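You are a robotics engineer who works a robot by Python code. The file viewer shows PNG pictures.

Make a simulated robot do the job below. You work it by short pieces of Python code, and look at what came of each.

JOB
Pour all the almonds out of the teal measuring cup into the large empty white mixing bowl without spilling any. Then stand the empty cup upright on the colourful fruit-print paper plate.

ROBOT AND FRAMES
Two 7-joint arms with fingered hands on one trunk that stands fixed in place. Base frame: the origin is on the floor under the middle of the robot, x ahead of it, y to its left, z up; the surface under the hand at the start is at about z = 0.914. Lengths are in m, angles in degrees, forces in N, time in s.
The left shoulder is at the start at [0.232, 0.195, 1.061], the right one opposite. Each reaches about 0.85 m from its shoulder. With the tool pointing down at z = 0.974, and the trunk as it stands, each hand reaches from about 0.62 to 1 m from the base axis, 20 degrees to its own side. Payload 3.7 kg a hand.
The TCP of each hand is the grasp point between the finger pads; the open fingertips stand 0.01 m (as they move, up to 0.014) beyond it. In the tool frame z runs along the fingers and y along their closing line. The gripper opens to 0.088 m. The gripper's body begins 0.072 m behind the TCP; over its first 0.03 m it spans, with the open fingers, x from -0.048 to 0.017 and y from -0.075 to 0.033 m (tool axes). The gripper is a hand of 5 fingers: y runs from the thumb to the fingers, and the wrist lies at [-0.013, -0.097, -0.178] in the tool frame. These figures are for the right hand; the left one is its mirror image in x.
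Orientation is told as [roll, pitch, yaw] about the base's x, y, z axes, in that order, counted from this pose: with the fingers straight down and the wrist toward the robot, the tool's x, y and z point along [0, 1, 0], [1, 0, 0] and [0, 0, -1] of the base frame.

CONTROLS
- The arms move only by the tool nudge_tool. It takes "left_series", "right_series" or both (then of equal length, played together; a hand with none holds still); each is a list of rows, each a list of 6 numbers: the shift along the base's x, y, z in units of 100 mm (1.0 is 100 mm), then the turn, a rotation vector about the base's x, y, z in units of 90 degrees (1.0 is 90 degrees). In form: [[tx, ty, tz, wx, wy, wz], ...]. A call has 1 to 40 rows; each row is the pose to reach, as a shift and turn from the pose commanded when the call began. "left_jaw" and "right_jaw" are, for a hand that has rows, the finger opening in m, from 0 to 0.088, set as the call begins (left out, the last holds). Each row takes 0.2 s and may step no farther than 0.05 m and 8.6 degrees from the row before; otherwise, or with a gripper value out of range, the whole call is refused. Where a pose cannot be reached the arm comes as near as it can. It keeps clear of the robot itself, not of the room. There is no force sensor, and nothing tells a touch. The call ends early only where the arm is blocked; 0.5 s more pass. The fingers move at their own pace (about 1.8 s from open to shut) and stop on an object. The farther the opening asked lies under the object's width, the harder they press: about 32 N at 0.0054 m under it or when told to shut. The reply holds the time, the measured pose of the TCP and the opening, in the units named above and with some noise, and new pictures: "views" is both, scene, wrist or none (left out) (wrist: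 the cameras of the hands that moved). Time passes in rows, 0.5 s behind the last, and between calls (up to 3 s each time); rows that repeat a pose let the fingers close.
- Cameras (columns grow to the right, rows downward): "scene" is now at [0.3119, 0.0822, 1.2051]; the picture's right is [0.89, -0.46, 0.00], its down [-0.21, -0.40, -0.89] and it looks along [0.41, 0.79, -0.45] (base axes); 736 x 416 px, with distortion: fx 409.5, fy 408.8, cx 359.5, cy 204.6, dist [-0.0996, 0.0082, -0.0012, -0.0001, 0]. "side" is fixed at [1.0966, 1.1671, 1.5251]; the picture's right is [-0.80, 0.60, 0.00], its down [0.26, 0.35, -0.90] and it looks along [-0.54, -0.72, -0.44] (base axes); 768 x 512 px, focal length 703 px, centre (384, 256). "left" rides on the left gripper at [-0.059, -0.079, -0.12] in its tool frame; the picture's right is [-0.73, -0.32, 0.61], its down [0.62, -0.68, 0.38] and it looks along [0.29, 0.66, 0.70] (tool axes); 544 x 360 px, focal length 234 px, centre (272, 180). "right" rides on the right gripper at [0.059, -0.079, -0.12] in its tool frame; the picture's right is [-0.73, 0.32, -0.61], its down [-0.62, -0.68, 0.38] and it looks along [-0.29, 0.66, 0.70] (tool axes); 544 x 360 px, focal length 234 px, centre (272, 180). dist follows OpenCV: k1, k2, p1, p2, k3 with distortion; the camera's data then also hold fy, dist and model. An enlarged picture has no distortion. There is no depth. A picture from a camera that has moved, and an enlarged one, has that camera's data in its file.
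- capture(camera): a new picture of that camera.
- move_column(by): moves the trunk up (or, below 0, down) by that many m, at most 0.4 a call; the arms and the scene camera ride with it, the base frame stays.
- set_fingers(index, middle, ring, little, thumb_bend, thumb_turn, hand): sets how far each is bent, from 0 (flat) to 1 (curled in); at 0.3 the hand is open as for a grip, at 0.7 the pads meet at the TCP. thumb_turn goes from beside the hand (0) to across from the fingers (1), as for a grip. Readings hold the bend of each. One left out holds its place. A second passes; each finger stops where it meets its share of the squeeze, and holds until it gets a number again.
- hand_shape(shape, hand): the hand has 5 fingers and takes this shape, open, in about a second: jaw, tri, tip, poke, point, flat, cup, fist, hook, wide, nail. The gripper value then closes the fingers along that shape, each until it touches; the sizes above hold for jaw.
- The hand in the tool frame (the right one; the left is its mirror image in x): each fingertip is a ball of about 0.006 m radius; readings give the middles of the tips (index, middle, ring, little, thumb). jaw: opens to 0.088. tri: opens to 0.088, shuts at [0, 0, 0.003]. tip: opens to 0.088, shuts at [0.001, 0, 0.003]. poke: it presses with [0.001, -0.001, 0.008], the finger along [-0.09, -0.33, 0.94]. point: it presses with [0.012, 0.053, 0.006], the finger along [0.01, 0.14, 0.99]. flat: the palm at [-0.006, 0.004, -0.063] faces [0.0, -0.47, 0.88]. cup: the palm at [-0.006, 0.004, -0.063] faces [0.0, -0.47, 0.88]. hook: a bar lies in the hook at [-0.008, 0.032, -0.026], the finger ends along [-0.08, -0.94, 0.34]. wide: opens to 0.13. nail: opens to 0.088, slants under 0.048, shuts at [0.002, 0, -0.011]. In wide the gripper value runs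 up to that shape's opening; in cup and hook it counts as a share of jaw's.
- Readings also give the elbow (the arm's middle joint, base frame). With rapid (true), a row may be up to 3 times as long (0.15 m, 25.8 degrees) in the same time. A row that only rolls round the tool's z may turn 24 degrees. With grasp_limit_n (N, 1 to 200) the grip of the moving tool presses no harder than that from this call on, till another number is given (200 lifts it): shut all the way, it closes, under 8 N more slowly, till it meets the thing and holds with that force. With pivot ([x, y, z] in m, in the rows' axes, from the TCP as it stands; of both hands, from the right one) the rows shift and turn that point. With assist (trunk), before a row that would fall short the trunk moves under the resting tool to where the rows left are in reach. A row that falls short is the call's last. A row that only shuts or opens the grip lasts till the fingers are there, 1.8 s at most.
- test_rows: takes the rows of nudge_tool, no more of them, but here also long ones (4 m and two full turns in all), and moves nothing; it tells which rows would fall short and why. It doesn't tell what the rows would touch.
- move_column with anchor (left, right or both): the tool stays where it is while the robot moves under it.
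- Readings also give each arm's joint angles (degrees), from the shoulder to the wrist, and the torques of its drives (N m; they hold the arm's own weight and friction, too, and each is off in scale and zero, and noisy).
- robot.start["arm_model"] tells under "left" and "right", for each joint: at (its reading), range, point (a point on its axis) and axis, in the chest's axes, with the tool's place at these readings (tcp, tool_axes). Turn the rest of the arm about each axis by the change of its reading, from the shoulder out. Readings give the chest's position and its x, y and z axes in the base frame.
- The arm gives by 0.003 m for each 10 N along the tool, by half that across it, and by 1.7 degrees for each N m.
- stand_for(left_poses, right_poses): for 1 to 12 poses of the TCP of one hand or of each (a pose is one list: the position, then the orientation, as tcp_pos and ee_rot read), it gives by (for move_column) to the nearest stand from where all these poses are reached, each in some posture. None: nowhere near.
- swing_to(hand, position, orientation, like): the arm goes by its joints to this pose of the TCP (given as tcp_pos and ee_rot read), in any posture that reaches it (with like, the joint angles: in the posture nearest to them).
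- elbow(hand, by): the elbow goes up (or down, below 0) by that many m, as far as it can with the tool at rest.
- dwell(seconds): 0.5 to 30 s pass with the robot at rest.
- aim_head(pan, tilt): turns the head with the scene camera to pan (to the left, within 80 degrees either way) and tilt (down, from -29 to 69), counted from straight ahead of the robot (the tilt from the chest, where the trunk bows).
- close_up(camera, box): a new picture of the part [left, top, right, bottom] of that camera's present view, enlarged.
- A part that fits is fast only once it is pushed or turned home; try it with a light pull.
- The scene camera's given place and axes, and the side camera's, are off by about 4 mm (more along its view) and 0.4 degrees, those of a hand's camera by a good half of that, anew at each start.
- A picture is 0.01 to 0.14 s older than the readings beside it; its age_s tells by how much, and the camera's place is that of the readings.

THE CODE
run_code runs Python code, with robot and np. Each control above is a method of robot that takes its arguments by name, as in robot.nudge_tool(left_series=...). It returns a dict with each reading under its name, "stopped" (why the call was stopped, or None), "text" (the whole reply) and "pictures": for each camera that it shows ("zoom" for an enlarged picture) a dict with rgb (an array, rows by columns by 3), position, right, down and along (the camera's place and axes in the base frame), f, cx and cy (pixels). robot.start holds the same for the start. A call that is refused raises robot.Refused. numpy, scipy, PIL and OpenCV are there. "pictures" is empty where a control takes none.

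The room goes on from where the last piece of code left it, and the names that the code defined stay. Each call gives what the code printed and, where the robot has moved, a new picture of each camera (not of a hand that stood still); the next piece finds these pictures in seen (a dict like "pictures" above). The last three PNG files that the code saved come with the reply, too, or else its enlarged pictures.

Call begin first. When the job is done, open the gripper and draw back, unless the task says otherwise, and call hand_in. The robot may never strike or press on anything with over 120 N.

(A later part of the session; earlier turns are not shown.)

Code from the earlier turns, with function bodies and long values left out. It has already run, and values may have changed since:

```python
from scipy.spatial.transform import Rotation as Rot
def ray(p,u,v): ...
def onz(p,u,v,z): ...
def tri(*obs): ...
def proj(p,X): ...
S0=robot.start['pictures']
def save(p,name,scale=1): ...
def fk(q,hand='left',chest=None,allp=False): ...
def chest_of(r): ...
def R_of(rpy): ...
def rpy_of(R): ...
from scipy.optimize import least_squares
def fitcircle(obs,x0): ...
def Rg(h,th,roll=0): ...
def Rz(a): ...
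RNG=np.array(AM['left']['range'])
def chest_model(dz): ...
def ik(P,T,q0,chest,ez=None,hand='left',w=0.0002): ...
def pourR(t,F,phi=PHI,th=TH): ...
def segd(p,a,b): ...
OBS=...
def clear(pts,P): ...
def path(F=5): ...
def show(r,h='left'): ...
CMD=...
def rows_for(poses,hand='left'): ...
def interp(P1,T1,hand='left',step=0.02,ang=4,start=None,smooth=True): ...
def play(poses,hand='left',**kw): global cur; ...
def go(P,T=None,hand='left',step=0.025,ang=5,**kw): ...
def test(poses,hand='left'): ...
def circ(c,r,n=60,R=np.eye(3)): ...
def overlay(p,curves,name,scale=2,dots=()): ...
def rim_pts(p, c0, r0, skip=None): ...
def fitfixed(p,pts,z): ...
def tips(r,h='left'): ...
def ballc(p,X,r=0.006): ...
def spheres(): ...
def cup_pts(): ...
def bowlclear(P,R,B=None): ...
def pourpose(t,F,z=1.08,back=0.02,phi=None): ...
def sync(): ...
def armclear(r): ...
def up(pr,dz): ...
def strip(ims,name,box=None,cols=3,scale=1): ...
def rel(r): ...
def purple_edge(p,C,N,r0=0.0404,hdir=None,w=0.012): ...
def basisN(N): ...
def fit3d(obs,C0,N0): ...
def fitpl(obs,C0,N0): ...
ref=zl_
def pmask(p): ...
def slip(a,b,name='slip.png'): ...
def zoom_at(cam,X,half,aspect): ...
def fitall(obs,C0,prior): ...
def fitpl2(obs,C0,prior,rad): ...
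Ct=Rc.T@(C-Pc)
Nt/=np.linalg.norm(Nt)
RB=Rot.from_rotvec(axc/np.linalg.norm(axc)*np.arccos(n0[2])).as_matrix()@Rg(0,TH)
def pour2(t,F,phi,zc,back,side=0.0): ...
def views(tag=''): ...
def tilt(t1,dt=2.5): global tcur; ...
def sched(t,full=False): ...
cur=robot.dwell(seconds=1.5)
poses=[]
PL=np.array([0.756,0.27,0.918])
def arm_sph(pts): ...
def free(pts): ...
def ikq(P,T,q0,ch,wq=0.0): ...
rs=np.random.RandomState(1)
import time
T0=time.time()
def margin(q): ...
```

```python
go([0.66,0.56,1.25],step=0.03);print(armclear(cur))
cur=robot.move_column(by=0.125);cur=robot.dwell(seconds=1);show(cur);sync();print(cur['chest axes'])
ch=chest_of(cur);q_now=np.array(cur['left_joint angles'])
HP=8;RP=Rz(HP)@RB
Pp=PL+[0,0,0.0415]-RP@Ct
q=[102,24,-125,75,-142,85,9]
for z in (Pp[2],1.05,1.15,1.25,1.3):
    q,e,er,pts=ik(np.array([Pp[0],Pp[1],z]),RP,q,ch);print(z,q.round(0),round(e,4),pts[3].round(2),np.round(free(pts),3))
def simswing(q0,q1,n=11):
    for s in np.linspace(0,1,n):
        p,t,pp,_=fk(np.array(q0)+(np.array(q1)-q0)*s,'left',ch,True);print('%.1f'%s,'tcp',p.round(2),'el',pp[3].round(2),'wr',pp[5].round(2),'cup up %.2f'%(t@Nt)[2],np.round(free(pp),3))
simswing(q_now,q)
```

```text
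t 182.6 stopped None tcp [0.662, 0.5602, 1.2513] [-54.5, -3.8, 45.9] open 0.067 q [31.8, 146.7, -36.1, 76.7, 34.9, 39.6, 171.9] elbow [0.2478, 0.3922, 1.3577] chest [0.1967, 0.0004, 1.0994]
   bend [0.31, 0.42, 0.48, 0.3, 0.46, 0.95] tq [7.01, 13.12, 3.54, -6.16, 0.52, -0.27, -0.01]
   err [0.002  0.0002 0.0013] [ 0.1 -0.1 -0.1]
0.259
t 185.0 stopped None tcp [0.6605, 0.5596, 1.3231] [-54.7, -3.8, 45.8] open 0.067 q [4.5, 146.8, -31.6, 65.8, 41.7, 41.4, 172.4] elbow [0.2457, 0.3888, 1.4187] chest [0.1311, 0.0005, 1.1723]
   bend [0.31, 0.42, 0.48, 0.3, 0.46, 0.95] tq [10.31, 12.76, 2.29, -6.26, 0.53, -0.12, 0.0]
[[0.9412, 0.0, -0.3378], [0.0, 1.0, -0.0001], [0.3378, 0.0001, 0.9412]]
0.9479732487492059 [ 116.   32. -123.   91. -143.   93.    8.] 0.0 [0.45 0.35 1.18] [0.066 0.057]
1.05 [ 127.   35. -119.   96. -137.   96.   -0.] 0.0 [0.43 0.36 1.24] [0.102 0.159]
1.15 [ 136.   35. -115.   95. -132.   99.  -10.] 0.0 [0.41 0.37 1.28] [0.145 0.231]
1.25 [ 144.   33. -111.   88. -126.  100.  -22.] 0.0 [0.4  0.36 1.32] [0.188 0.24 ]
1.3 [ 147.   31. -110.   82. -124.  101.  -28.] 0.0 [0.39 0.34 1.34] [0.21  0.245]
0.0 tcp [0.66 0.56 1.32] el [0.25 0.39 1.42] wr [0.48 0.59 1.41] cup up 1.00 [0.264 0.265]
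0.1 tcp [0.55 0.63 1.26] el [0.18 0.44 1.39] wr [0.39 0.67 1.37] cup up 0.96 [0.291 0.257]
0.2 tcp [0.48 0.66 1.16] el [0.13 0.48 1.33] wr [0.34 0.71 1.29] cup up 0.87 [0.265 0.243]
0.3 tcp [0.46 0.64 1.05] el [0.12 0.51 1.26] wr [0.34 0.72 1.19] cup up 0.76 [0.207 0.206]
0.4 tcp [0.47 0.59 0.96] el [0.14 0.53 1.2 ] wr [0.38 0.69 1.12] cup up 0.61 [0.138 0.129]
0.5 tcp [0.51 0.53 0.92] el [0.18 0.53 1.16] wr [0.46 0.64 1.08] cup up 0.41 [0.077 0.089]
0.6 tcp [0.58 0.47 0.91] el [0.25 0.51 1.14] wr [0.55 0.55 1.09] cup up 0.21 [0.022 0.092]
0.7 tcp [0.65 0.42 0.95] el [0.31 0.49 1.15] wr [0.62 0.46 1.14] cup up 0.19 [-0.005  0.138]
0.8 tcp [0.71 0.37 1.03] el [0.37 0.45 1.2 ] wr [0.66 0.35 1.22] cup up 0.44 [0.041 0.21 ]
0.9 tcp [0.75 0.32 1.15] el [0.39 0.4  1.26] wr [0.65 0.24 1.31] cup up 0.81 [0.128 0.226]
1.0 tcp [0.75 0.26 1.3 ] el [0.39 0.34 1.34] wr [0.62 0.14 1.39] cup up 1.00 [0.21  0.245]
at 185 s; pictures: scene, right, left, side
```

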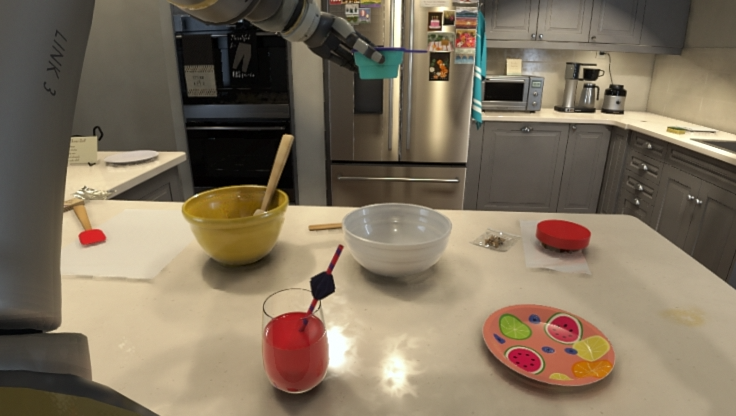

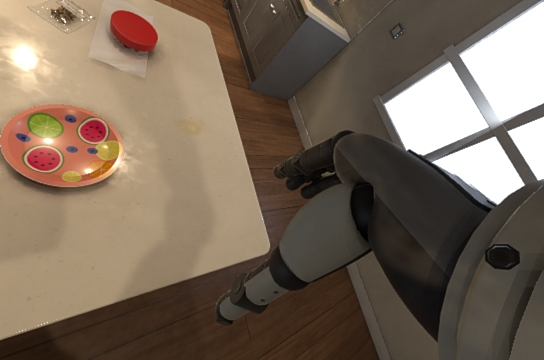

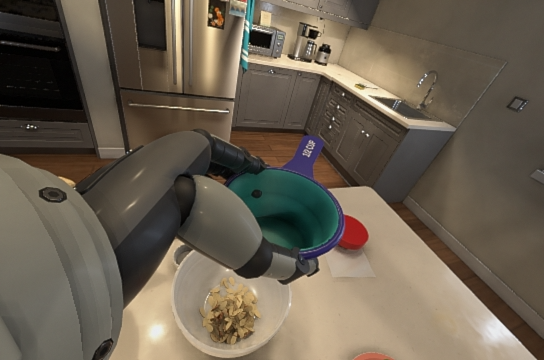

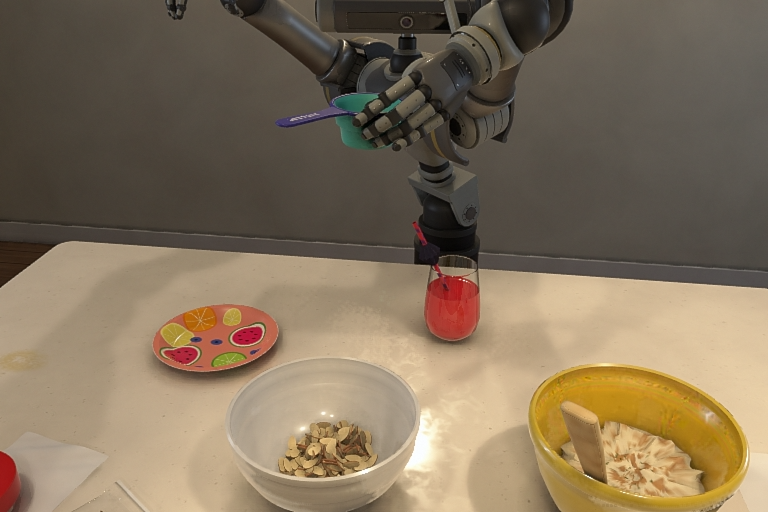

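```python
go([0.62,0.58,1.29],Rz(-52)@RB)
cur=robot.move_column(by=0.07,anchor='left');cur=robot.dwell(seconds=1);show(cur);sync();print(cur['chest axes'],cur['trunk travel left (down, up)'])
ch=chest_of(cur);q_now=np.array(cur['left_joint angles'])
for h in (-10,0,10):
  RP=Rz(h)@RB;Pp=PL+[0,0,0.0415]-RP@Ct;print('h',h)
  for ez in (1.05,1.10,1.15,1.2):
    q,e,er,pts=ik(Pp,RP,[70,22,-75,61,0,-90,160],ch,ez=ez);print('  twin',q.round(0),round(e,4),pts[3].round(2),np.round(free(pts),3),round(margin(q)))
  for ez in (1.15,1.2,1.25):
    q,e,er,pts=ik(Pp,RP,[95,22,-122,70,-145,80,5],ch,ez=ez);print('  wrap',q.round(0),round(e,4),pts[3].round(2),np.round(free(pts),3),round(margin(q)))
```

```text
t 186.3 stopped None tcp [0.619, 0.5789, 1.2904] [-54.5, -3.8, 38.4] open 0.0669 q [8.9, 139.2, -33.0, 65.6, 38.4, 48.7, 164.2] elbow [0.218, 0.4249, 1.3967] chest [0.1307, 0.0003, 1.1725]
   bend [0.31, 0.42, 0.48, 0.3, 0.46, 0.95] tq [7.74, 14.69, 3.4, -6.05, 0.59, 0.0, 0.02]
   err [-0.001  -0.0011  0.0004] [ 0.  -0.1  0.4]
t 189.1 stopped None tcp [0.6185, 0.5793, 1.2911] [-54.1, -3.5, 38.1] open 0.0669 q [-14.6, 133.3, -22.0, 62.0, 38.7, 42.1, 160.2] elbow [0.208, 0.4455, 1.4306] chest [0.0753, 0.0001, 1.2408]
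   bend [0.31, 0.42, 0.48, 0.3, 0.46, 0.95] tq [10.93, 14.32, 3.62, -5.66, 0.55, -0.03, -0.02]
[[0.9886, 0.0, -0.1504], [0.0, 1.0, 0.0], [0.1504, 0.0, 0.9886]] [-0.258, 0.157]
h -10
  twin [ 57.  32. -57.  80.  -9. -73. 146.] 0.0 [0.32 0.35 1.05] [0.063 0.053] 26
  twin [ 68.  37. -77.  80.   1. -74. 157.] 0.0 [0.34 0.37 1.1 ] [0.053 0.057] 15
  twin [ 81.  37. -98.  80.  10. -73. 169.] 0.0 [0.36 0.37 1.15] [0.067 0.057] 3
  twin [  84.   37. -102.   80.   12.  -72.  171.] 0.0001 [0.37 0.37 1.16] [0.067 0.058] 1
  wrap [  91.   35. -114.   79. -163.   71.   -2.] 0.0 [0.38 0.36 1.19] [0.071 0.058] 1
  wrap [  94.   33. -121.   80. -160.   69.    2.] 0.0 [0.39 0.36 1.2 ] [0.077 0.057] 4
  wrap [ 105.   25. -141.   80. -151.   64.   14.] 0.0 [0.4  0.32 1.25] [0.111 0.057] 6
h 0
  twin [ 59.  27. -58.  74. -11. -82. 150.] 0.0 [0.34 0.32 1.05] [0.08  0.053] 22
  twin [ 70.  31. -78.  74.   2. -83. 161.] 0.0 [0.36 0.34 1.1 ] [0.069 0.057] 11
  twin [ 80.  32. -96.  74.  13. -81. 171.] 0.0 [0.38 0.34 1.14] [0.084 0.057] 1
  twin [ 81.  32. -97.  74.  13. -81. 171.] 0.0001 [0.38 0.34 1.14] [0.085 0.058] 1
  wrap [  85.   31. -104.   74. -163.   80.   -5.] 0.0 [0.39 0.34 1.16] [0.086 0.057] 1
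  wrap [  95.   27. -122.   74. -152.   77.    4.] 0.0 [0.4  0.33 1.2 ] [0.103 0.057] 12
  wrap [ 105.   19. -143.   74. -139.   69.   16.] 0.0 [0.42 0.29 1.25] [0.143 0.057] 4
h 10
  twin [ 60.  21. -56.  66. -14. -89. 153.] 0.0 [0.36 0.29 1.05] [0.104 0.052] 19
  twin [ 71.  25. -78.  66.   3. -90. 165.] 0.0 [0.38 0.31 1.1 ] [0.09  0.057] 7
  twin [ 78.  26. -90.  66.  12. -89. 171.] 0.0 [0.39 0.31 1.13] [0.097 0.057] 1
  twin [ 78.  26. -91.  66.  13. -89. 171.] 0.0002 [0.39 0.31 1.13] [0.098 0.058] 1
  wrap [  84.   25. -102.   66. -159.   87.   -3.] 0.0 [0.4  0.31 1.15] [0.107 0.057] 5
  wrap [  95.   21. -124.   66. -143.   82.    7.] 0.0 [0.41 0.29 1.2 ] [0.129 0.057] 21
  wrap [ 104.   12. -146.   66. -126.   73.   16.] 0.0 [0.42 0.25 1.24] [0.174 0.057] 1
at 189 s; pictures: scene, right, left, side
```

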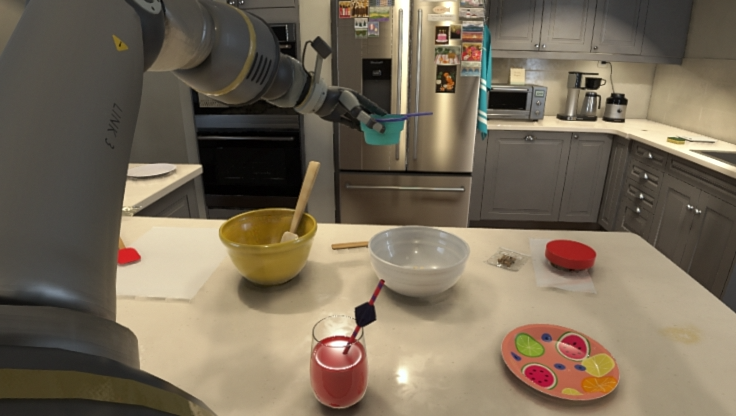

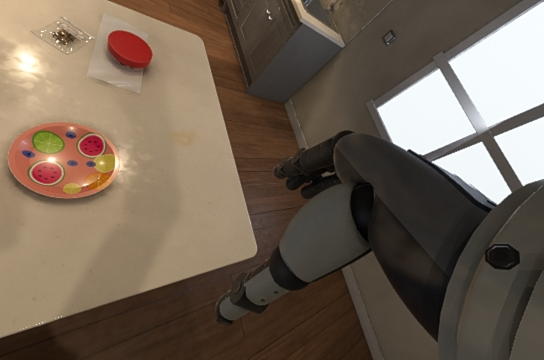

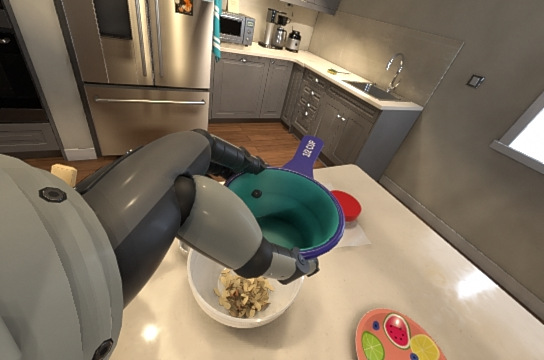

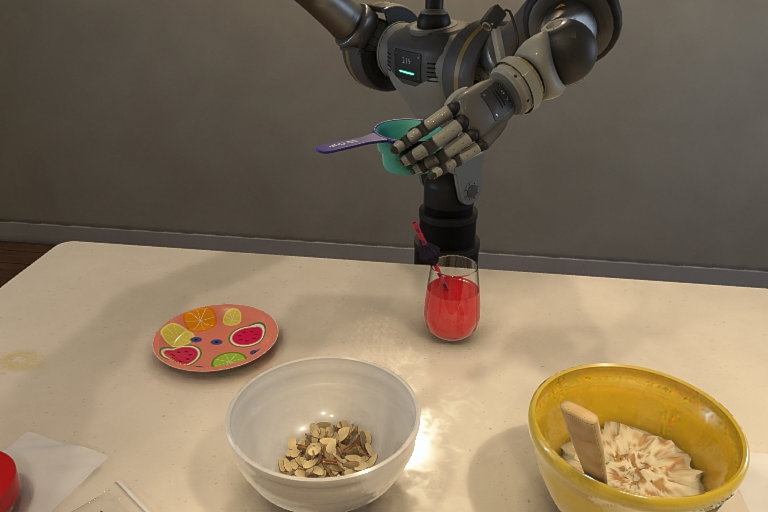

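```python
HP=5;RP=Rz(HP)@RB;Pp=PL+[0,0,0.0415]-RP@Ct
qg,e,er,pts=ik(Pp,RP,[66,26,-68,70,-4,-87,158],ch,ez=1.08);print(qg.round(0),pts[3],free(pts))
for z in (1.0,1.06,1.12,1.18,1.24):
    qg,e,er,pts=ik(np.array([Pp[0],Pp[1],z]),RP,qg,ch);print(z,qg.round(0),round(e,4),pts[3].round(2),np.round(free(pts),3))
K=4
def cost(x):
    W=np.vstack([q_now,x.reshape(K,7),qg]);r=list((np.diff(W,axis=0)/200).ravel())
    for i in range(K+1):
        for s in (0.33,0.66,1.0):
            p,t,pp,_=fk(W[i]+(W[i+1]-W[i])*s,'left',ch,True)
            r+=[20*max(0,1.25-p[2]),20*max(0,1.27-pp[5,2]),20*max(0,1.2-pp[3,2]),10*max(0,p[2]-1.45),10*max(0,p[1]-0.68),10*max(0,0.5-p[0])]+list(0.7*(t@Nt)[:2])
    return np.array(r)
x0=np.array([q_now+(qg-q_now)*s for s in np.arange(1,K+1)/(K+1)]).ravel()
s=least_squares(cost,x0,bounds=(np.tile(RNG[:,0]+8,K),np.tile(RNG[:,1]-8,K)),max_nfev=40)
WP=np.vstack([q_now,s.x.reshape(K,7),qg]);print(WP.round(0))
for i in range(K+1): print('seg',i);simswing(WP[i],WP[i+1],4)
```

```text
[ 66.  27. -70.  70.  -4. -87. 159.] [0.3613 0.321  1.0798] (np.float64(0.07866719079705607), np.float64(0.05723125816979435))
1.0 [ 69.  29. -68.  76.  -1. -91. 154.] 0.0 [0.37 0.33 1.1 ] [0.074 0.104]
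1.06 [ 74.  31. -66.  81.   2. -96. 149.] 0.0 [0.37 0.34 1.12] [0.079 0.153]
1.12 [  79.   31.  -64.   83.    5. -100.  144.] 0.0 [0.38 0.34 1.15] [0.092 0.185]
1.18 [  85.   31.  -62.   83.    7. -103.  139.] 0.0 [0.39 0.34 1.18] [0.1   0.214]
1.24 [  91.   29.  -61.   81.    9. -105.  134.] 0.0 [0.4  0.34 1.21] [0.115 0.246]
[[ -15.  133.  -22.   62.   39.   42.  160.]
 [   4.  129.  -32.   84.   47.    4.  152.]
 [  31.  117.  -33.   97.   50.  -34.  138.]
 [  61.   95.  -38.   96.   39.  -66.  125.]
 [  86.   65.  -49.   90.   21.  -89.  122.]
 [  91.   29.  -61.   81.    9. -105.  134.]]
seg 0
0.0 tcp [0.62 0.58 1.29] el [0.21 0.45 1.43] wr [0.45 0.64 1.38] cup up 1.00 [0.27  0.322]
0.3 tcp [0.61 0.61 1.28] el [0.18 0.45 1.43] wr [0.42 0.63 1.36] cup up 1.00 [0.265 0.323]
0.7 tcp [0.59 0.63 1.27] el [0.16 0.46 1.44] wr [0.4  0.62 1.35] cup up 1.00 [0.257 0.323]
1.0 tcp [0.57 0.65 1.25] el [0.14 0.46 1.43] wr [0.39 0.61 1.33] cup up 1.00 [0.245 0.323]
seg 1
0.0 tcp [0.57 0.65 1.25] el [0.14 0.46 1.43] wr [0.39 0.61 1.33] cup up 1.00 [0.245 0.323]
0.3 tcp [0.55 0.67 1.25] el [0.11 0.48 1.42] wr [0.37 0.6  1.33] cup up 1.00 [0.246 0.319]
0.7 tcp [0.54 0.67 1.25] el [0.08 0.49 1.4 ] wr [0.37 0.59 1.33] cup up 1.00 [0.242 0.314]
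1.0 tcp [0.52 0.67 1.25] el [0.07 0.5  1.37] wr [0.36 0.57 1.33] cup up 1.00 [0.234 0.307]
seg 2
0.0 tcp [0.52 0.67 1.25] el [0.07 0.5  1.37] wr [0.36 0.57 1.33] cup up 1.00 [0.234 0.307]
0.3 tcp [0.52 0.68 1.25] el [0.06 0.51 1.33] wr [0.37 0.57 1.33] cup up 1.00 [0.234 0.297]
0.7 tcp [0.52 0.68 1.25] el [0.08 0.52 1.29] wr [0.38 0.56 1.33] cup up 1.00 [0.228 0.288]
1.0 tcp [0.53 0.67 1.26] el [0.1  0.53 1.26] wr [0.4  0.54 1.34] cup up 1.00 [0.223 0.28 ]
seg 3
0.0 tcp [0.53 0.67 1.26] el [0.1  0.53 1.26] wr [0.4  0.54 1.34] cup up 1.00 [0.223 0.28 ]
0.3 tcp [0.57 0.64 1.25] el [0.15 0.53 1.23] wr [0.44 0.52 1.33] cup up 1.00 [0.184 0.27 ]
0.7 tcp [0.62 0.6  1.26] el [0.2  0.51 1.22] wr [0.48 0.47 1.35] cup up 1.00 [0.153 0.256]
1.0 tcp [0.65 0.54 1.29] el [0.26 0.49 1.22] wr [0.52 0.41 1.37] cup up 1.00 [0.146 0.259]
seg 4
0.0 tcp [0.65 0.54 1.29] el [0.26 0.49 1.22] wr [0.52 0.41 1.37] cup up 1.00 [0.146 0.259]
0.3 tcp [0.7  0.46 1.27] el [0.31 0.45 1.21] wr [0.57 0.34 1.35] cup up 1.00 [0.115 0.25 ]
0.7 tcp [0.74 0.36 1.25] el [0.36 0.4  1.21] wr [0.6  0.25 1.34] cup up 1.00 [0.107 0.246]
1.0 tcp [0.75 0.26 1.24] el [0.4  0.34 1.21] wr [0.61 0.15 1.33] cup up 1.00 [0.115 0.246]
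at 189 s; pictures: none, as the robot has not moved
```

```python
sync()
pr=interp(CMD['right'][0]+[0,-0.10,0],CMD['right'][1],'right');test(pr,'right')
play(pr,'right')
def swing(q):
    global cur
    p,t=fk(q,'left',chest_of(cur))
    cur=robot.swing_to(hand='left',position=p.tolist(),orientation=rpy_of(t).tolist(),like=list(map(float,q)));show(cur);sync()
    d=np.abs(np.array(cur['left_joint angles'])-q).max();print('   joint diff',round(d,1))
    if cur['stopped'] is not None or d>15: raise RuntimeError('swing off: '+cur['text'])
for q in WP[1:4]: swing(q)
```

```text
every row is in reach
right fingertips at the last pose, as now bent (base frame): [[0.647, -0.088, 1.439], [0.648, -0.102, 1.438], [0.648, -0.116, 1.441], [0.646, -0.129, 1.457], [0.548, -0.093, 1.44]]
t 191.2 stopped None tcp [0.5983, -0.0921, 1.44] [0.1, 0.1, 0.1] open 0.0874 q [135.0, 22.8, -77.6, 68.2, -94.8, 100.9, -135.3] elbow [0.3485, -0.3005, 1.4341] chest [0.0753, 0.0002, 1.2408]
   bend [0.3, 0.3, 0.3, 0.3, 0.3, 0.97] tq [15.0, -0.65, 4.84, -1.74, -0.38, -0.43, 0.08]
   err [0.0004 0.0013 0.0003] [0. 0. 0.]
t 192.6 stopped None tcp [0.5662, 0.6499, 1.2485] [-55.3, -4.7, 67.8] open 0.067 q [3.4, 129.2, -31.4, 83.7, 47.5, 4.4, 152.0] elbow [0.1391, 0.4619, 1.4356] chest [0.0743, -0.0004, 1.2434]
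   bend [0.31, 0.42, 0.48, 0.3, 0.46, 0.95] tq [6.8, 16.33, 5.1, -4.89, 0.07, 0.14, -0.01]
   joint diff 0.7
t 194.3 stopped None tcp [0.5237, 0.6648, 1.256] [-56.7, -5.1, 87.2] open 0.067 q [33.6, 115.2, -33.1, 96.7, 50.2, -35.5, 135.3] elbow [0.0658, 0.5026, 1.3632] chest [0.0738, 0.0004, 1.2423]
   bend [0.31, 0.42, 0.48, 0.3, 0.46, 0.95] tq [4.23, 15.45, 7.78, -2.79, -0.33, 0.41, -0.03]
   joint diff 2.7
t 195.8 stopped None tcp [0.5322, 0.6711, 1.2618] [-56.2, -4.6, 98.7] open 0.0668 q [56.2, 96.7, -34.0, 96.0, 40.0, -64.8, 126.1] elbow [0.096, 0.5304, 1.2721] chest [0.0753, 0.0007, 1.2398]
   bend [0.31, 0.42, 0.48, 0.3, 0.46, 0.95] tq [5.59, 11.0, 7.57, -0.2, -0.63, 0.54, 0.02]
   joint diff 4.5
at 196 s; pictures: scene, right, left, side
```

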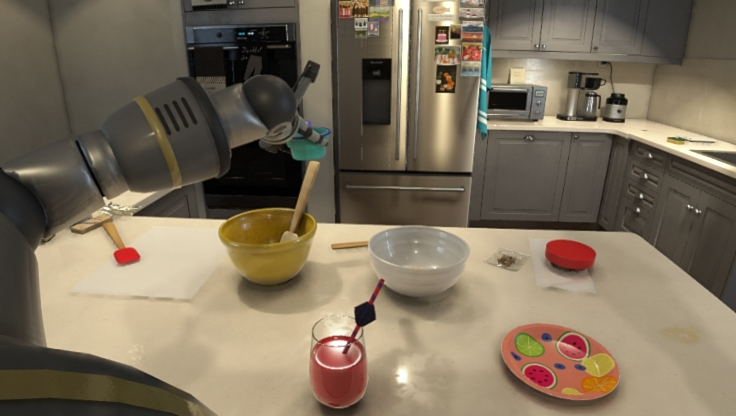

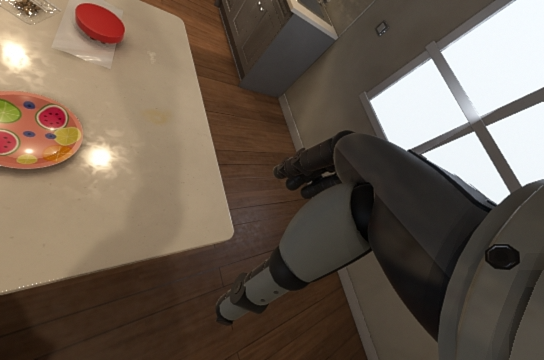

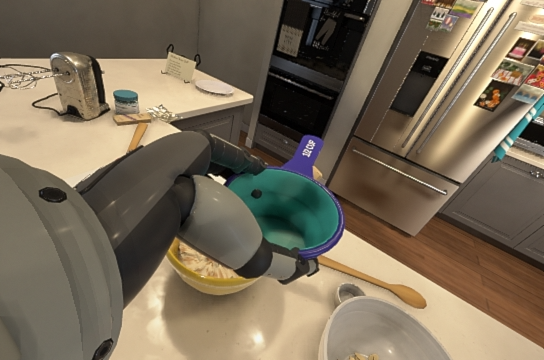

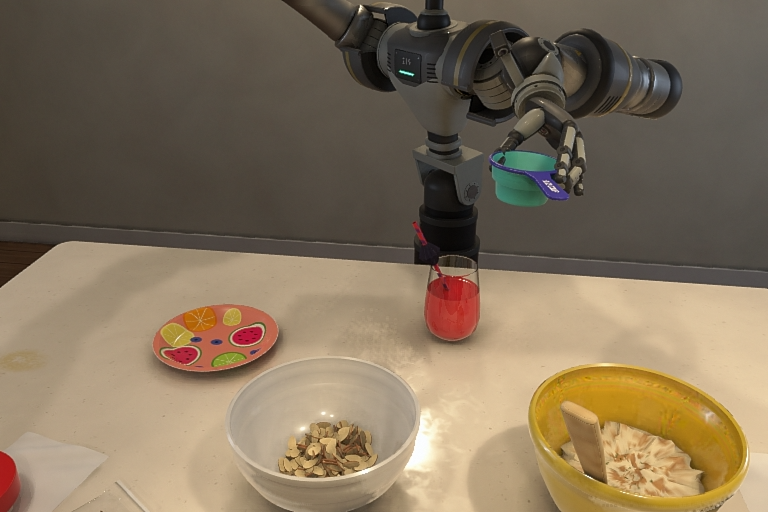

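```python
for q in WP[4:]: swing(q)
def freenow():
    p,t,pts,_=fk(cur['left_joint angles'],'left',chest_of(cur),True);return np.round(free(pts),3)
print(freenow())
```

```text
t 197.5 stopped None tcp [0.6541, 0.5413, 1.293] [-56.8, -4.5, 99.4] open 0.0667 q [84.7, 64.5, -47.4, 90.3, 20.6, -89.0, 121.5] elbow [0.2566, 0.4864, 1.2183] chest [0.0737, 0.0001, 1.2424]
   bend [0.31, 0.42, 0.48, 0.3, 0.46, 0.95] tq [13.5, 1.87, 6.78, 1.48, -0.71, 0.61, -0.07]
   joint diff 1.7
t 199.2 stopped None tcp [0.7526, 0.2627, 1.2434] [-54.4, -3.7, 95.2] open 0.0659 q [98.4, 32.1, -74.0, 80.7, 20.1, -103.3, 142.3] elbow [0.3914, 0.3435, 1.2492] chest [0.0746, 0.0003, 1.2426]
   bend [0.32, 0.42, 0.49, 0.3, 0.46, 0.95] tq [19.53, -0.16, 7.08, 1.27, -0.63, 0.28, -0.07]
   joint diff 13.3
[0.136 0.278]
at 199 s; pictures: scene, left, side
```

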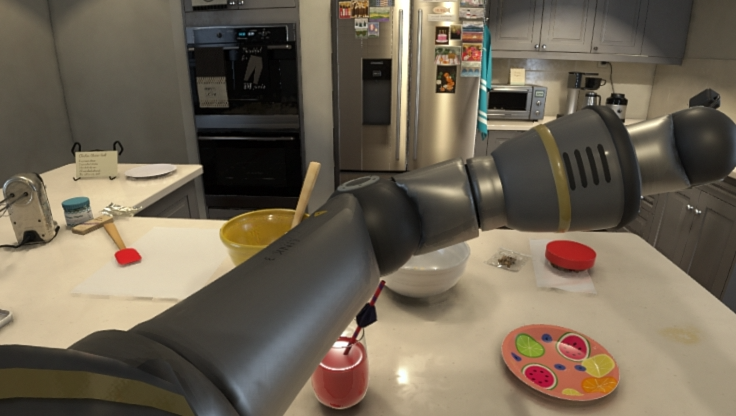

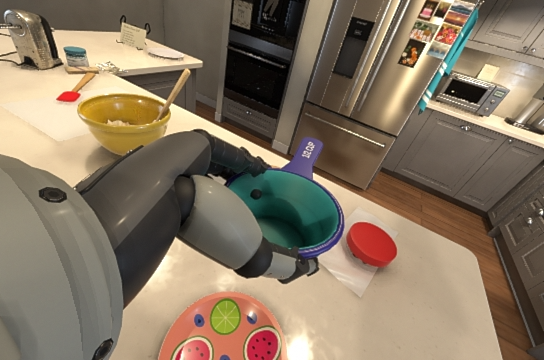

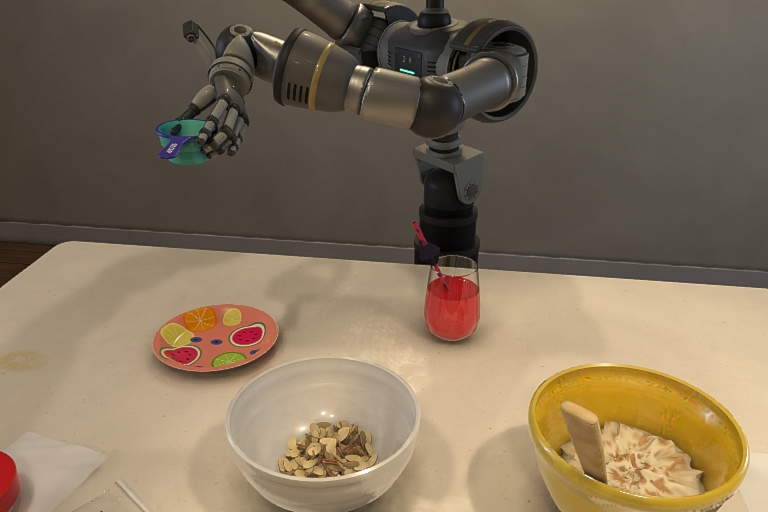

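```python
cur=robot.aim_head(pan=15,tilt=35)
zl=robot.close_up(camera='left',box=[170,110,400,340])['pictures']['zoom'];slip(ref,zl)
for z in (1.18,1.12):
    go([0.72,0.235,z],RP);f=freenow();print(f)
    assert f[0]>0.05
wp1=robot.close_up(camera='left',box=[140,180,410,360])['pictures']['zoom']
go([0.70,0.215,1.05],RP);print(freenow())
wp2=robot.close_up(camera='left',box=[180,140,450,360])['pictures']['zoom']
save(wp1,'a.png',2);save(wp2,'b.png',2)
```

```text
overlap 0.4066182000501379
t 202.1 stopped None tcp [0.7188, 0.2355, 1.1804] [-54.5, -3.6, 95.1] open 0.0658 q [92.9, 34.1, -77.2, 92.1, 18.9, -108.8, 151.6] elbow [0.3842, 0.3541, 1.2173] chest [0.0753, -0.0002, 1.241]
   bend [0.32, 0.42, 0.49, 0.3, 0.46, 0.95] tq [18.14, -0.48, 7.4, 1.21, -0.74, -0.02, 0.0]
   err [-0.0012  0.0005  0.0004] [-0.1 -0.   0.1]
[0.114 0.252]
t 203.1 stopped None tcp [0.7188, 0.2348, 1.1196] [-54.4, -3.6, 95.2] open 0.066 q [87.4, 34.3, -79.6, 91.9, 15.8, -105.9, 156.4] elbow [0.3832, 0.358, 1.1868] chest [0.0752, -0.0002, 1.241]
   bend [0.32, 0.42, 0.49, 0.3, 0.46, 0.95] tq [18.47, 0.16, 7.39, 1.19, -0.8, 0.1, 0.02]
   err [-0.0012 -0.0002 -0.0004] [-0.1  0.1  0.2]
[0.101 0.217]
t 204.6 stopped None tcp [0.7001, 0.2142, 1.0489] [-54.4, -3.6, 95.1] open 0.066 q [80.7, 32.7, -82.4, 93.3, 11.7, -106.5, 163.3] elbow [0.38, 0.3482, 1.1549] chest [0.0751, -0.0002, 1.241]
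   bend [0.32, 0.42, 0.49, 0.3, 0.46, 0.95] tq [18.24, 0.28, 7.22, 1.69, -0.63, -0.06, -0.06]
   err [ 0.0001 -0.0008 -0.0011] [-0.1  0.1  0.1]
[0.091 0.156]
at 205 s; pictures: scene, left, side, slip.png, a.png, b.png
```

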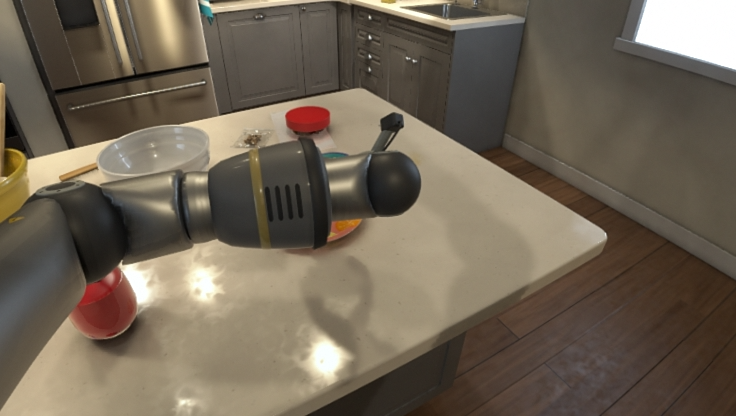

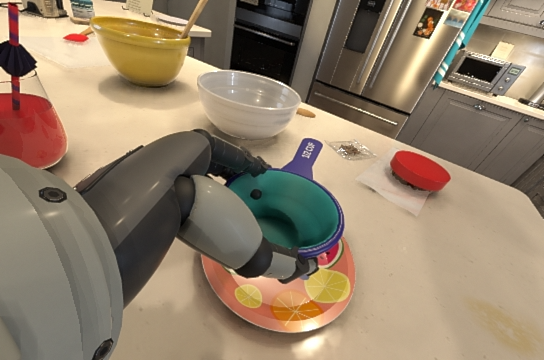

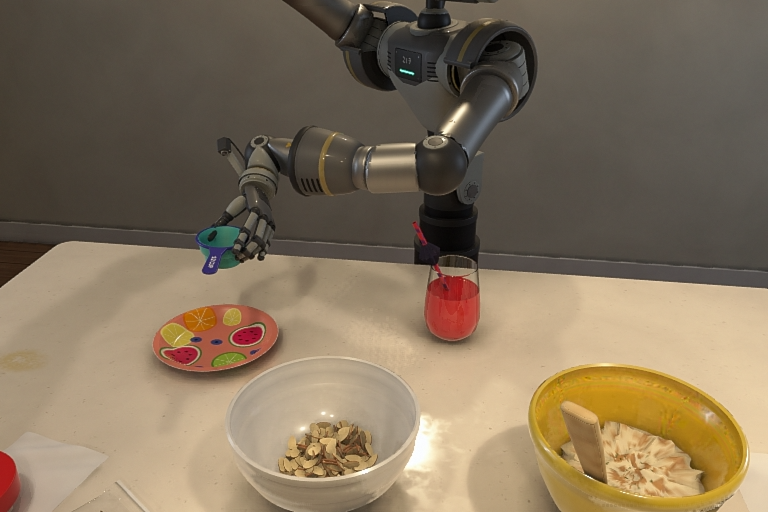

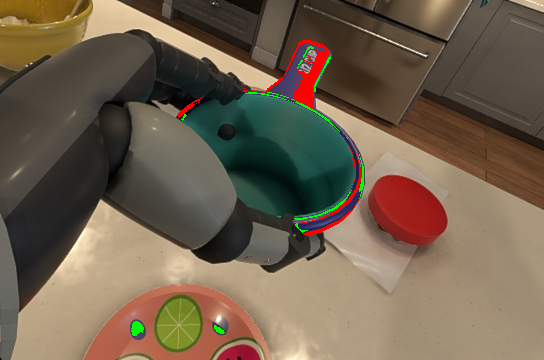

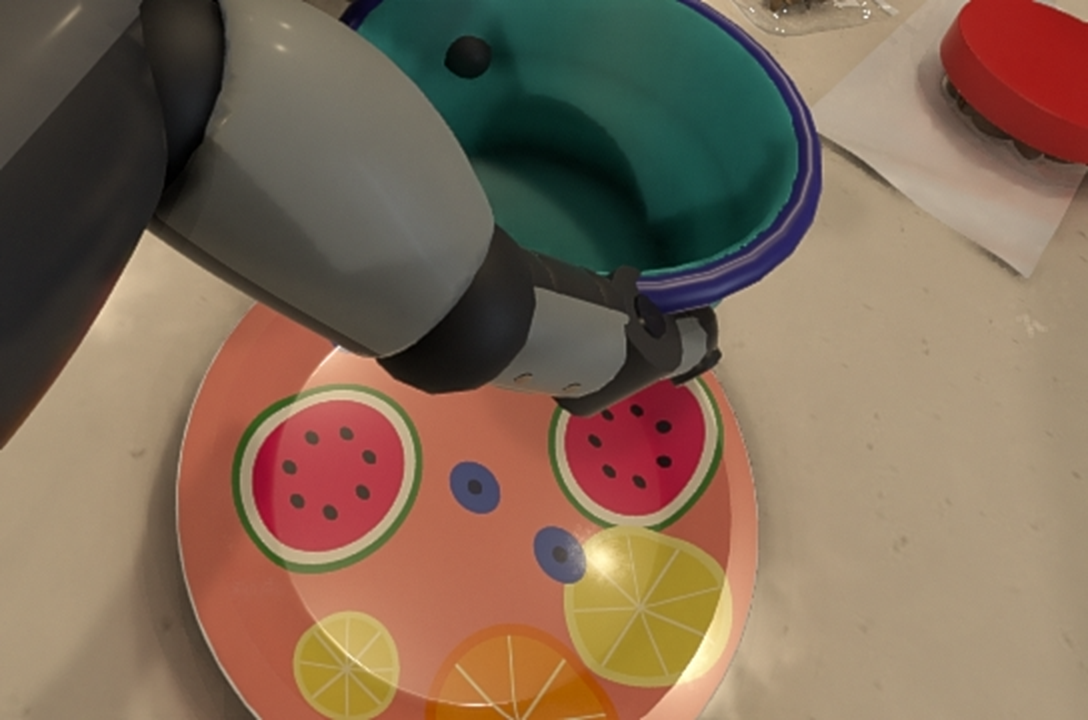

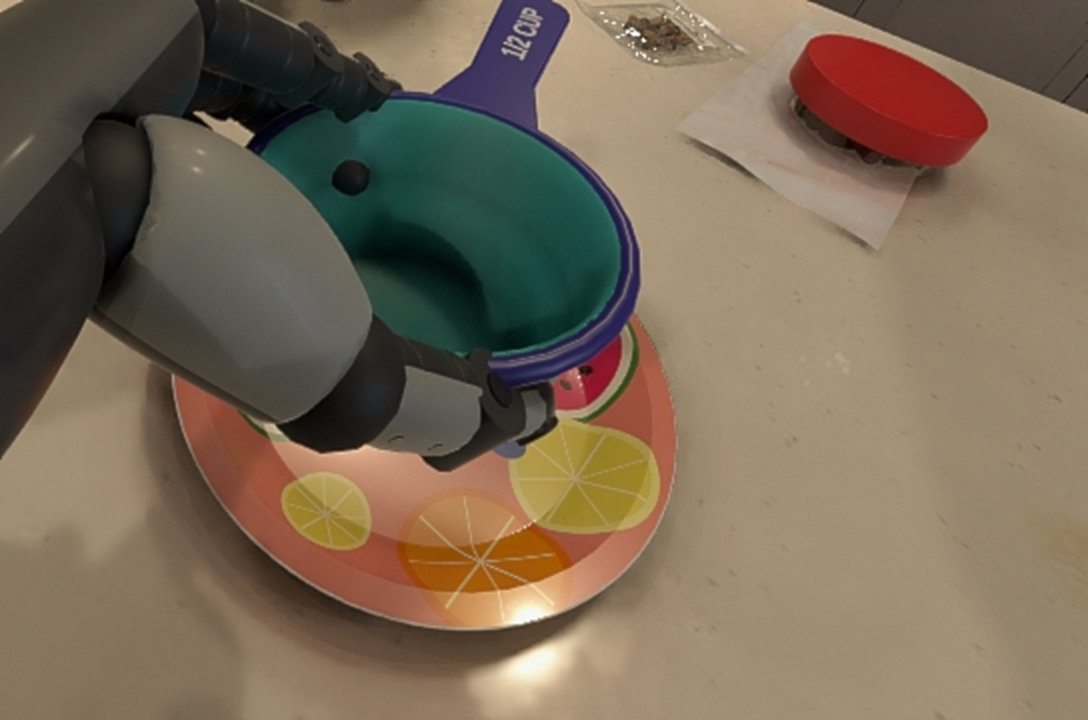

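```python
go([0.77,0.27,1.04],RP);print(freenow())
cur=robot.dwell(seconds=0.5)
wp3=robot.close_up(camera='left',box=[90,180,360,360])['pictures']['zoom']
Pc=np.array(cur['left_tcp_pos']);Rc=R_of(cur['left_ee_rot'])
zS=zoom_at('side',Pc,64,1)
zl=robot.close_up(camera='left',box=[170,110,400,340])['pictures']['zoom']
save(wp3,'a.png',2);save(zS,'b.png');save(zl,'c.png',2)
```

```text
t 206.1 stopped None tcp [0.7694, 0.2708, 1.0403] [-54.4, -3.6, 95.0] open 0.0656 q [81.8, 30.9, -81.9, 74.2, 11.6, -90.0, 158.5] elbow [0.3834, 0.3404, 1.1548] chest [0.0745, 0.0007, 1.2419]
   bend [0.32, 0.42, 0.49, 0.3, 0.46, 0.95] tq [19.45, 0.41, 6.72, 1.9, -0.81, -0.01, -0.02]
   err [-0.0006  0.0008  0.0003] [-0.1  0.1 -0. ]
[0.088 0.149]
at 207 s; pictures: scene, left, side, a.png, b.png, c.png
```

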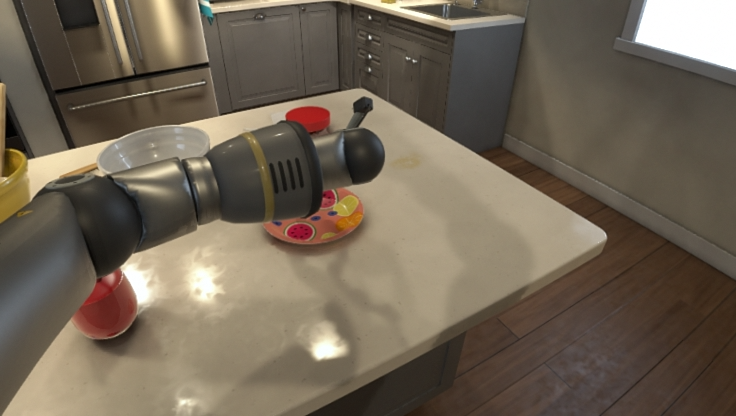

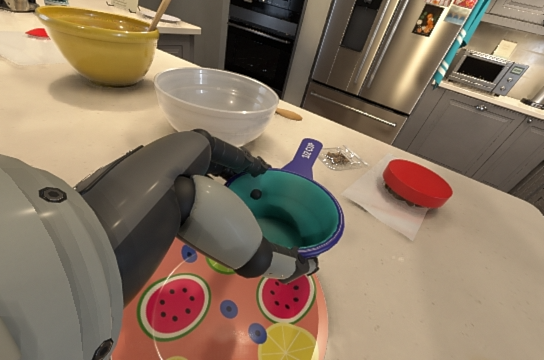

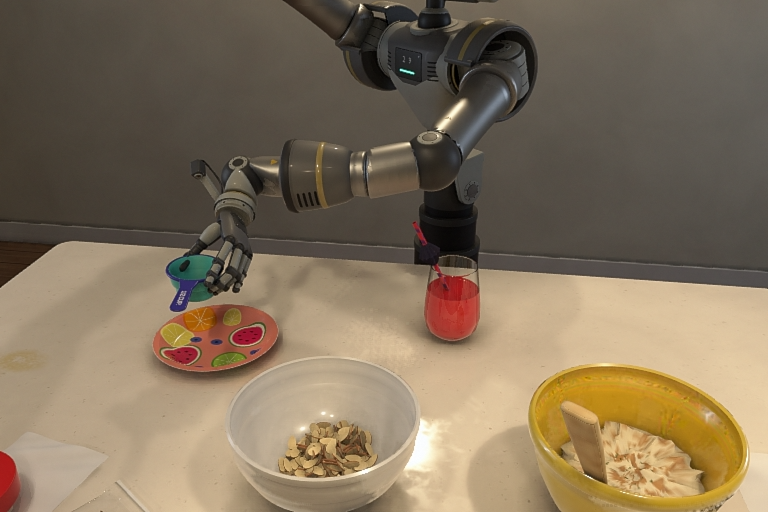

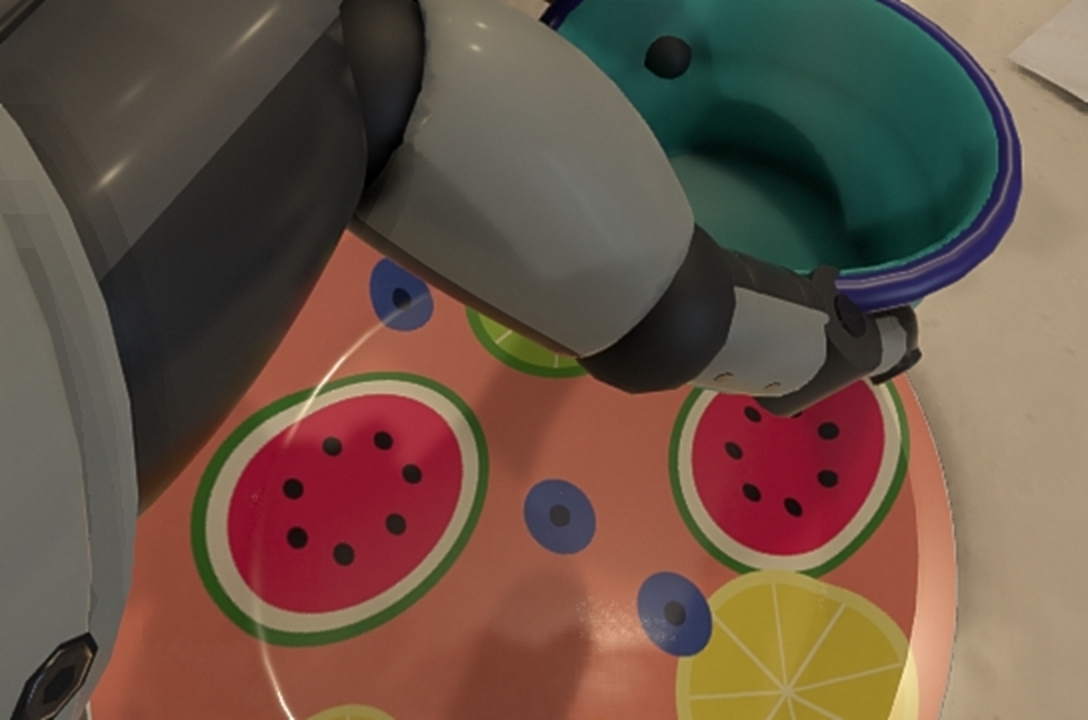

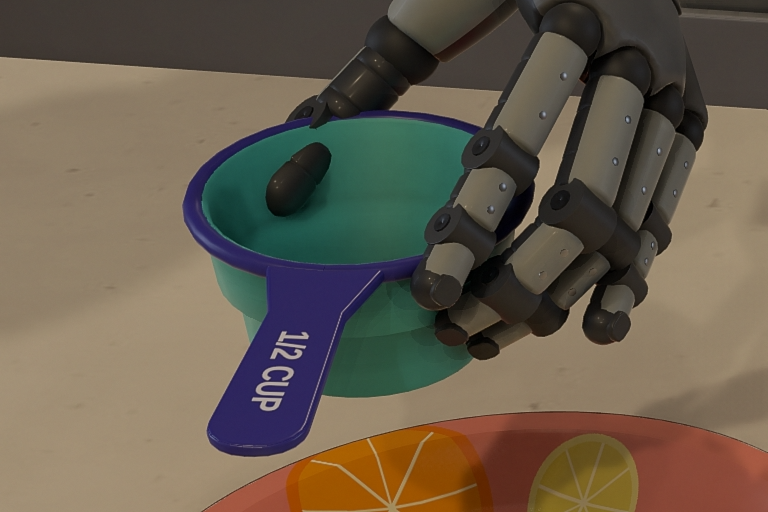

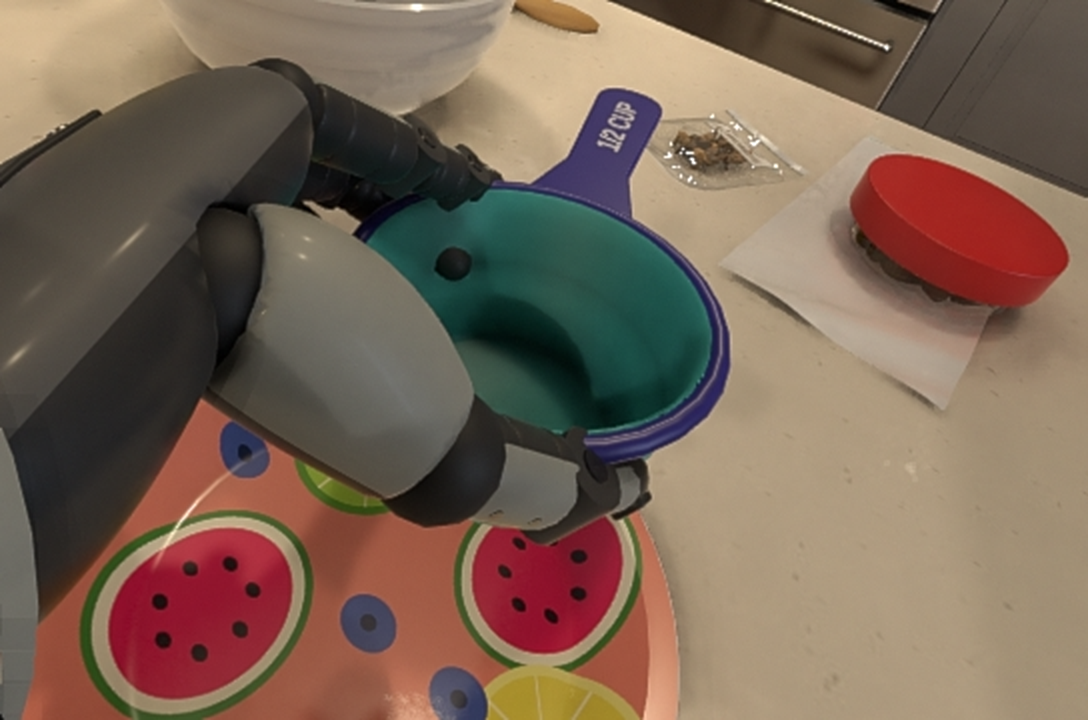

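```python
h2=lambda u,v:(u/2-0.25,v/2-0.25)
print('berry1',tri((wp1,*h2(475,487)),(wp3,*h2(560,516))))
print('berry2',tri((wp1,*h2(559,555)),(wp3,*h2(675,613))))
print('lemon',tri((wp1,*h2(641,607)),(wp3,*h2(788,691)),(wp2,*h2(575,479))))
print('seed',tri((wp1,*h2(370,457)),(wp3,*h2(411,474))),tri((wp1,*h2(609,471)),(wp3,*h2(751,492))))
pf=fitcircle([(wp1,[h2(*x) for x in [(177,500),(200,385),(250,310),(200,635),(250,712),(758,520),(740,430),(735,630)]]),(wp2,[h2(*x) for x in [(173,385),(225,510),(330,595),(460,630),(590,595),(660,510),(677,430),(650,335)]]),(wp3,[h2(*x) for x in [(958,560),(940,440),(945,690)]])],[0.756,0.27,0.933,0.095]);print(pf)
print('floor edge',[np.hypot(*(onz(wp1,*h2(*x),0.917)[:2]-pf[0][:2])).round(3) for x in [(335,350),(275,520),(330,645),(500,705)]])
oS2=[(183,205),(205,163),(255,133),(380,111),(450,117),(535,195),(205,250),(262,277),(400,278)]
oL2=[h2(*x) for x in [(356,232),(390,203),(520,183),(650,226),(710,290),(730,365),(705,425),(645,461)]]
Cn,Nn,s=fitpl2([(zl,oL2),(zS,oS2)],Pc+Rc@Ct,[0.001,0.008],0);print(Rc.T@(Cn-Pc),Ct,Nn,s.x.round(2),np.abs(s.fun).max())
overlay(zS,[circ(Cn+(s.x[7]*zS['right']+s.x[8]*zS['down'])*0.01,0.0406,R=basisN(Nn)),circ(Cn-Nn*0.0415+(s.x[7]*zS['right']+s.x[8]*zS['down'])*0.01,0.028,R=basisN(Nn))],'o1.png',scale=1)
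print(tips(cur)-(Cn-Nn*0.0415))
```

```text
berry1 (array([0.7505, 0.2725, 0.9144]), [0.0007227864693424693, 0.0007227864693425729])
berry2 (array([0.7757, 0.2497, 0.9063]), [0.0007959703336922881, 0.0007959703336923868])
lemon (array([0.7949, 0.2278, 0.9147]), [0.0010456790564372766, 0.000700503658677997, 0.0003487862492205698])
seed (array([0.7169, 0.2868, 0.917 ]), [0.0006853315093057271, 0.0006853315093056531]) (array([0.7973, 0.2688, 0.9176]), [0.0007999381908877512, 0.0007999381908878166])
(array([0.75  , 0.2764, 0.9332, 0.0934]), np.float64(0.001535957403541427))
floor edge [np.float64(0.064), np.float64(0.065), np.float64(0.066), np.float64(0.066)]
[-0.0106  0.0063 -0.0056] [-0.0103  0.008  -0.0046] [-0.0202  0.0626  0.9978] [-0.04 -0.18  0.07 -0.63 -0.2  -0.06  0.1  -0.59 -0.71] 4.139972859909547
[[ 0.0007  0.044   0.0363]
 [-0.0074  0.0332  0.0209]
 [-0.0173  0.0265  0.0092]
 [-0.0404  0.0424  0.0125]
 [ 0.0063 -0.0366  0.0307]]
at 207 s; pictures: o1.png
```

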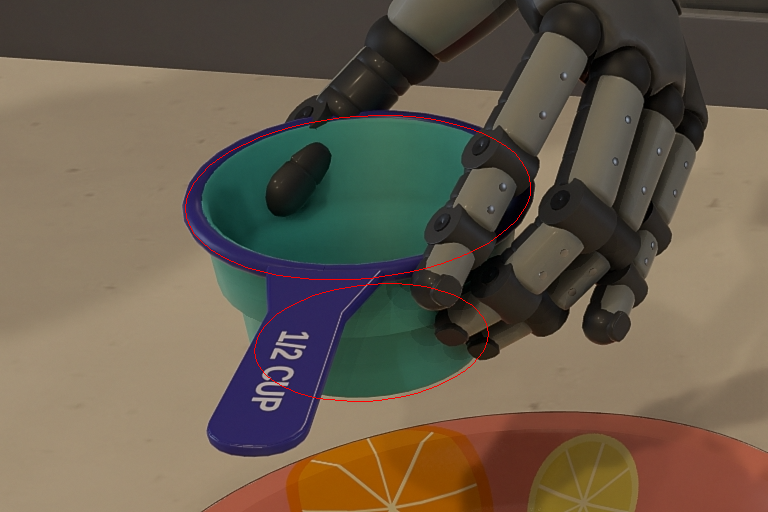

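```python
Ct2=Rc.T@(Cn-Pc);Nt2=Rc.T@Nn
axc=np.cross(Nn,[0,0,1]);RP2=Rot.from_rotvec(axc/np.linalg.norm(axc)*np.arccos(Nn[2])).as_matrix()@CMD['left'][1]
base_t=Ct2-Nt2*0.0415
def place(h): return np.array([0.753,0.272,0.9165+h])-RP2@base_t
print(place(0))
test(interp(place(0.0),RP2,step=0.02))
go(place(0.05),RP2,step=0.015);f=freenow();print(f);assert f.min()>0.04
go(place(0.008),RP2,step=0.008);print(freenow(),tips(cur))
cur=robot.dwell(seconds=0.5)
zS=robot.close_up(camera='side',box=[145,280,285,375])['pictures']['zoom']
zl0=robot.close_up(camera='left',box=[170,110,400,340])['pictures']['zoom']
```

```text
[0.7516 0.2671 0.9454]
every row is in reach
left fingertips at the last pose, as now bent (base frame): [[0.755, 0.313, 0.955], [0.746, 0.304, 0.939], [0.736, 0.297, 0.928], [0.714, 0.314, 0.932], [0.761, 0.233, 0.944]]
t 208.0 stopped None tcp [0.7522, 0.2667, 0.9949] [-53.8, -7.5, 94.9] open 0.0655 q [76.2, 30.4, -81.8, 75.1, 5.8, -91.4, 159.8] elbow [0.3746, 0.337, 1.128] chest [0.0745, 0.0006, 1.242]
   bend [0.32, 0.42, 0.49, 0.3, 0.46, 0.95] tq [18.53, 0.61, 6.42, 1.6, -0.74, -0.09, 0.01]
   err [ 0.0006 -0.0004 -0.0005] [ 0.1 -0.2 -0.1]
[0.083 0.101]
t 210.1 stopped None tcp [0.7523, 0.2659, 0.9523] [-53.8, -7.2, 94.9] open 0.0654 q [69.2, 27.7, -76.2, 70.3, -1.1, -88.1, 159.4] elbow [0.3655, 0.3218, 1.0956] chest [0.0748, 0.0007, 1.2415]
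   bend [0.32, 0.42, 0.49, 0.3, 0.46, 0.95] tq [18.69, 0.73, 5.72, 2.18, -0.77, 0.03, 0.02]
   err [ 0.0007 -0.0012 -0.0011] [-0.2 -0.2 -0.1]
[0.078 0.058] [[0.7552 0.3124 0.9623]
 [0.7468 0.3026 0.9464]
 [0.7367 0.2966 0.9344]
 [0.7137 0.3123 0.939 ]
 [0.7606 0.2323 0.9516]]
at 211 s; pictures: scene, left, side, 220_zoom.png, 221_zoom.png
```

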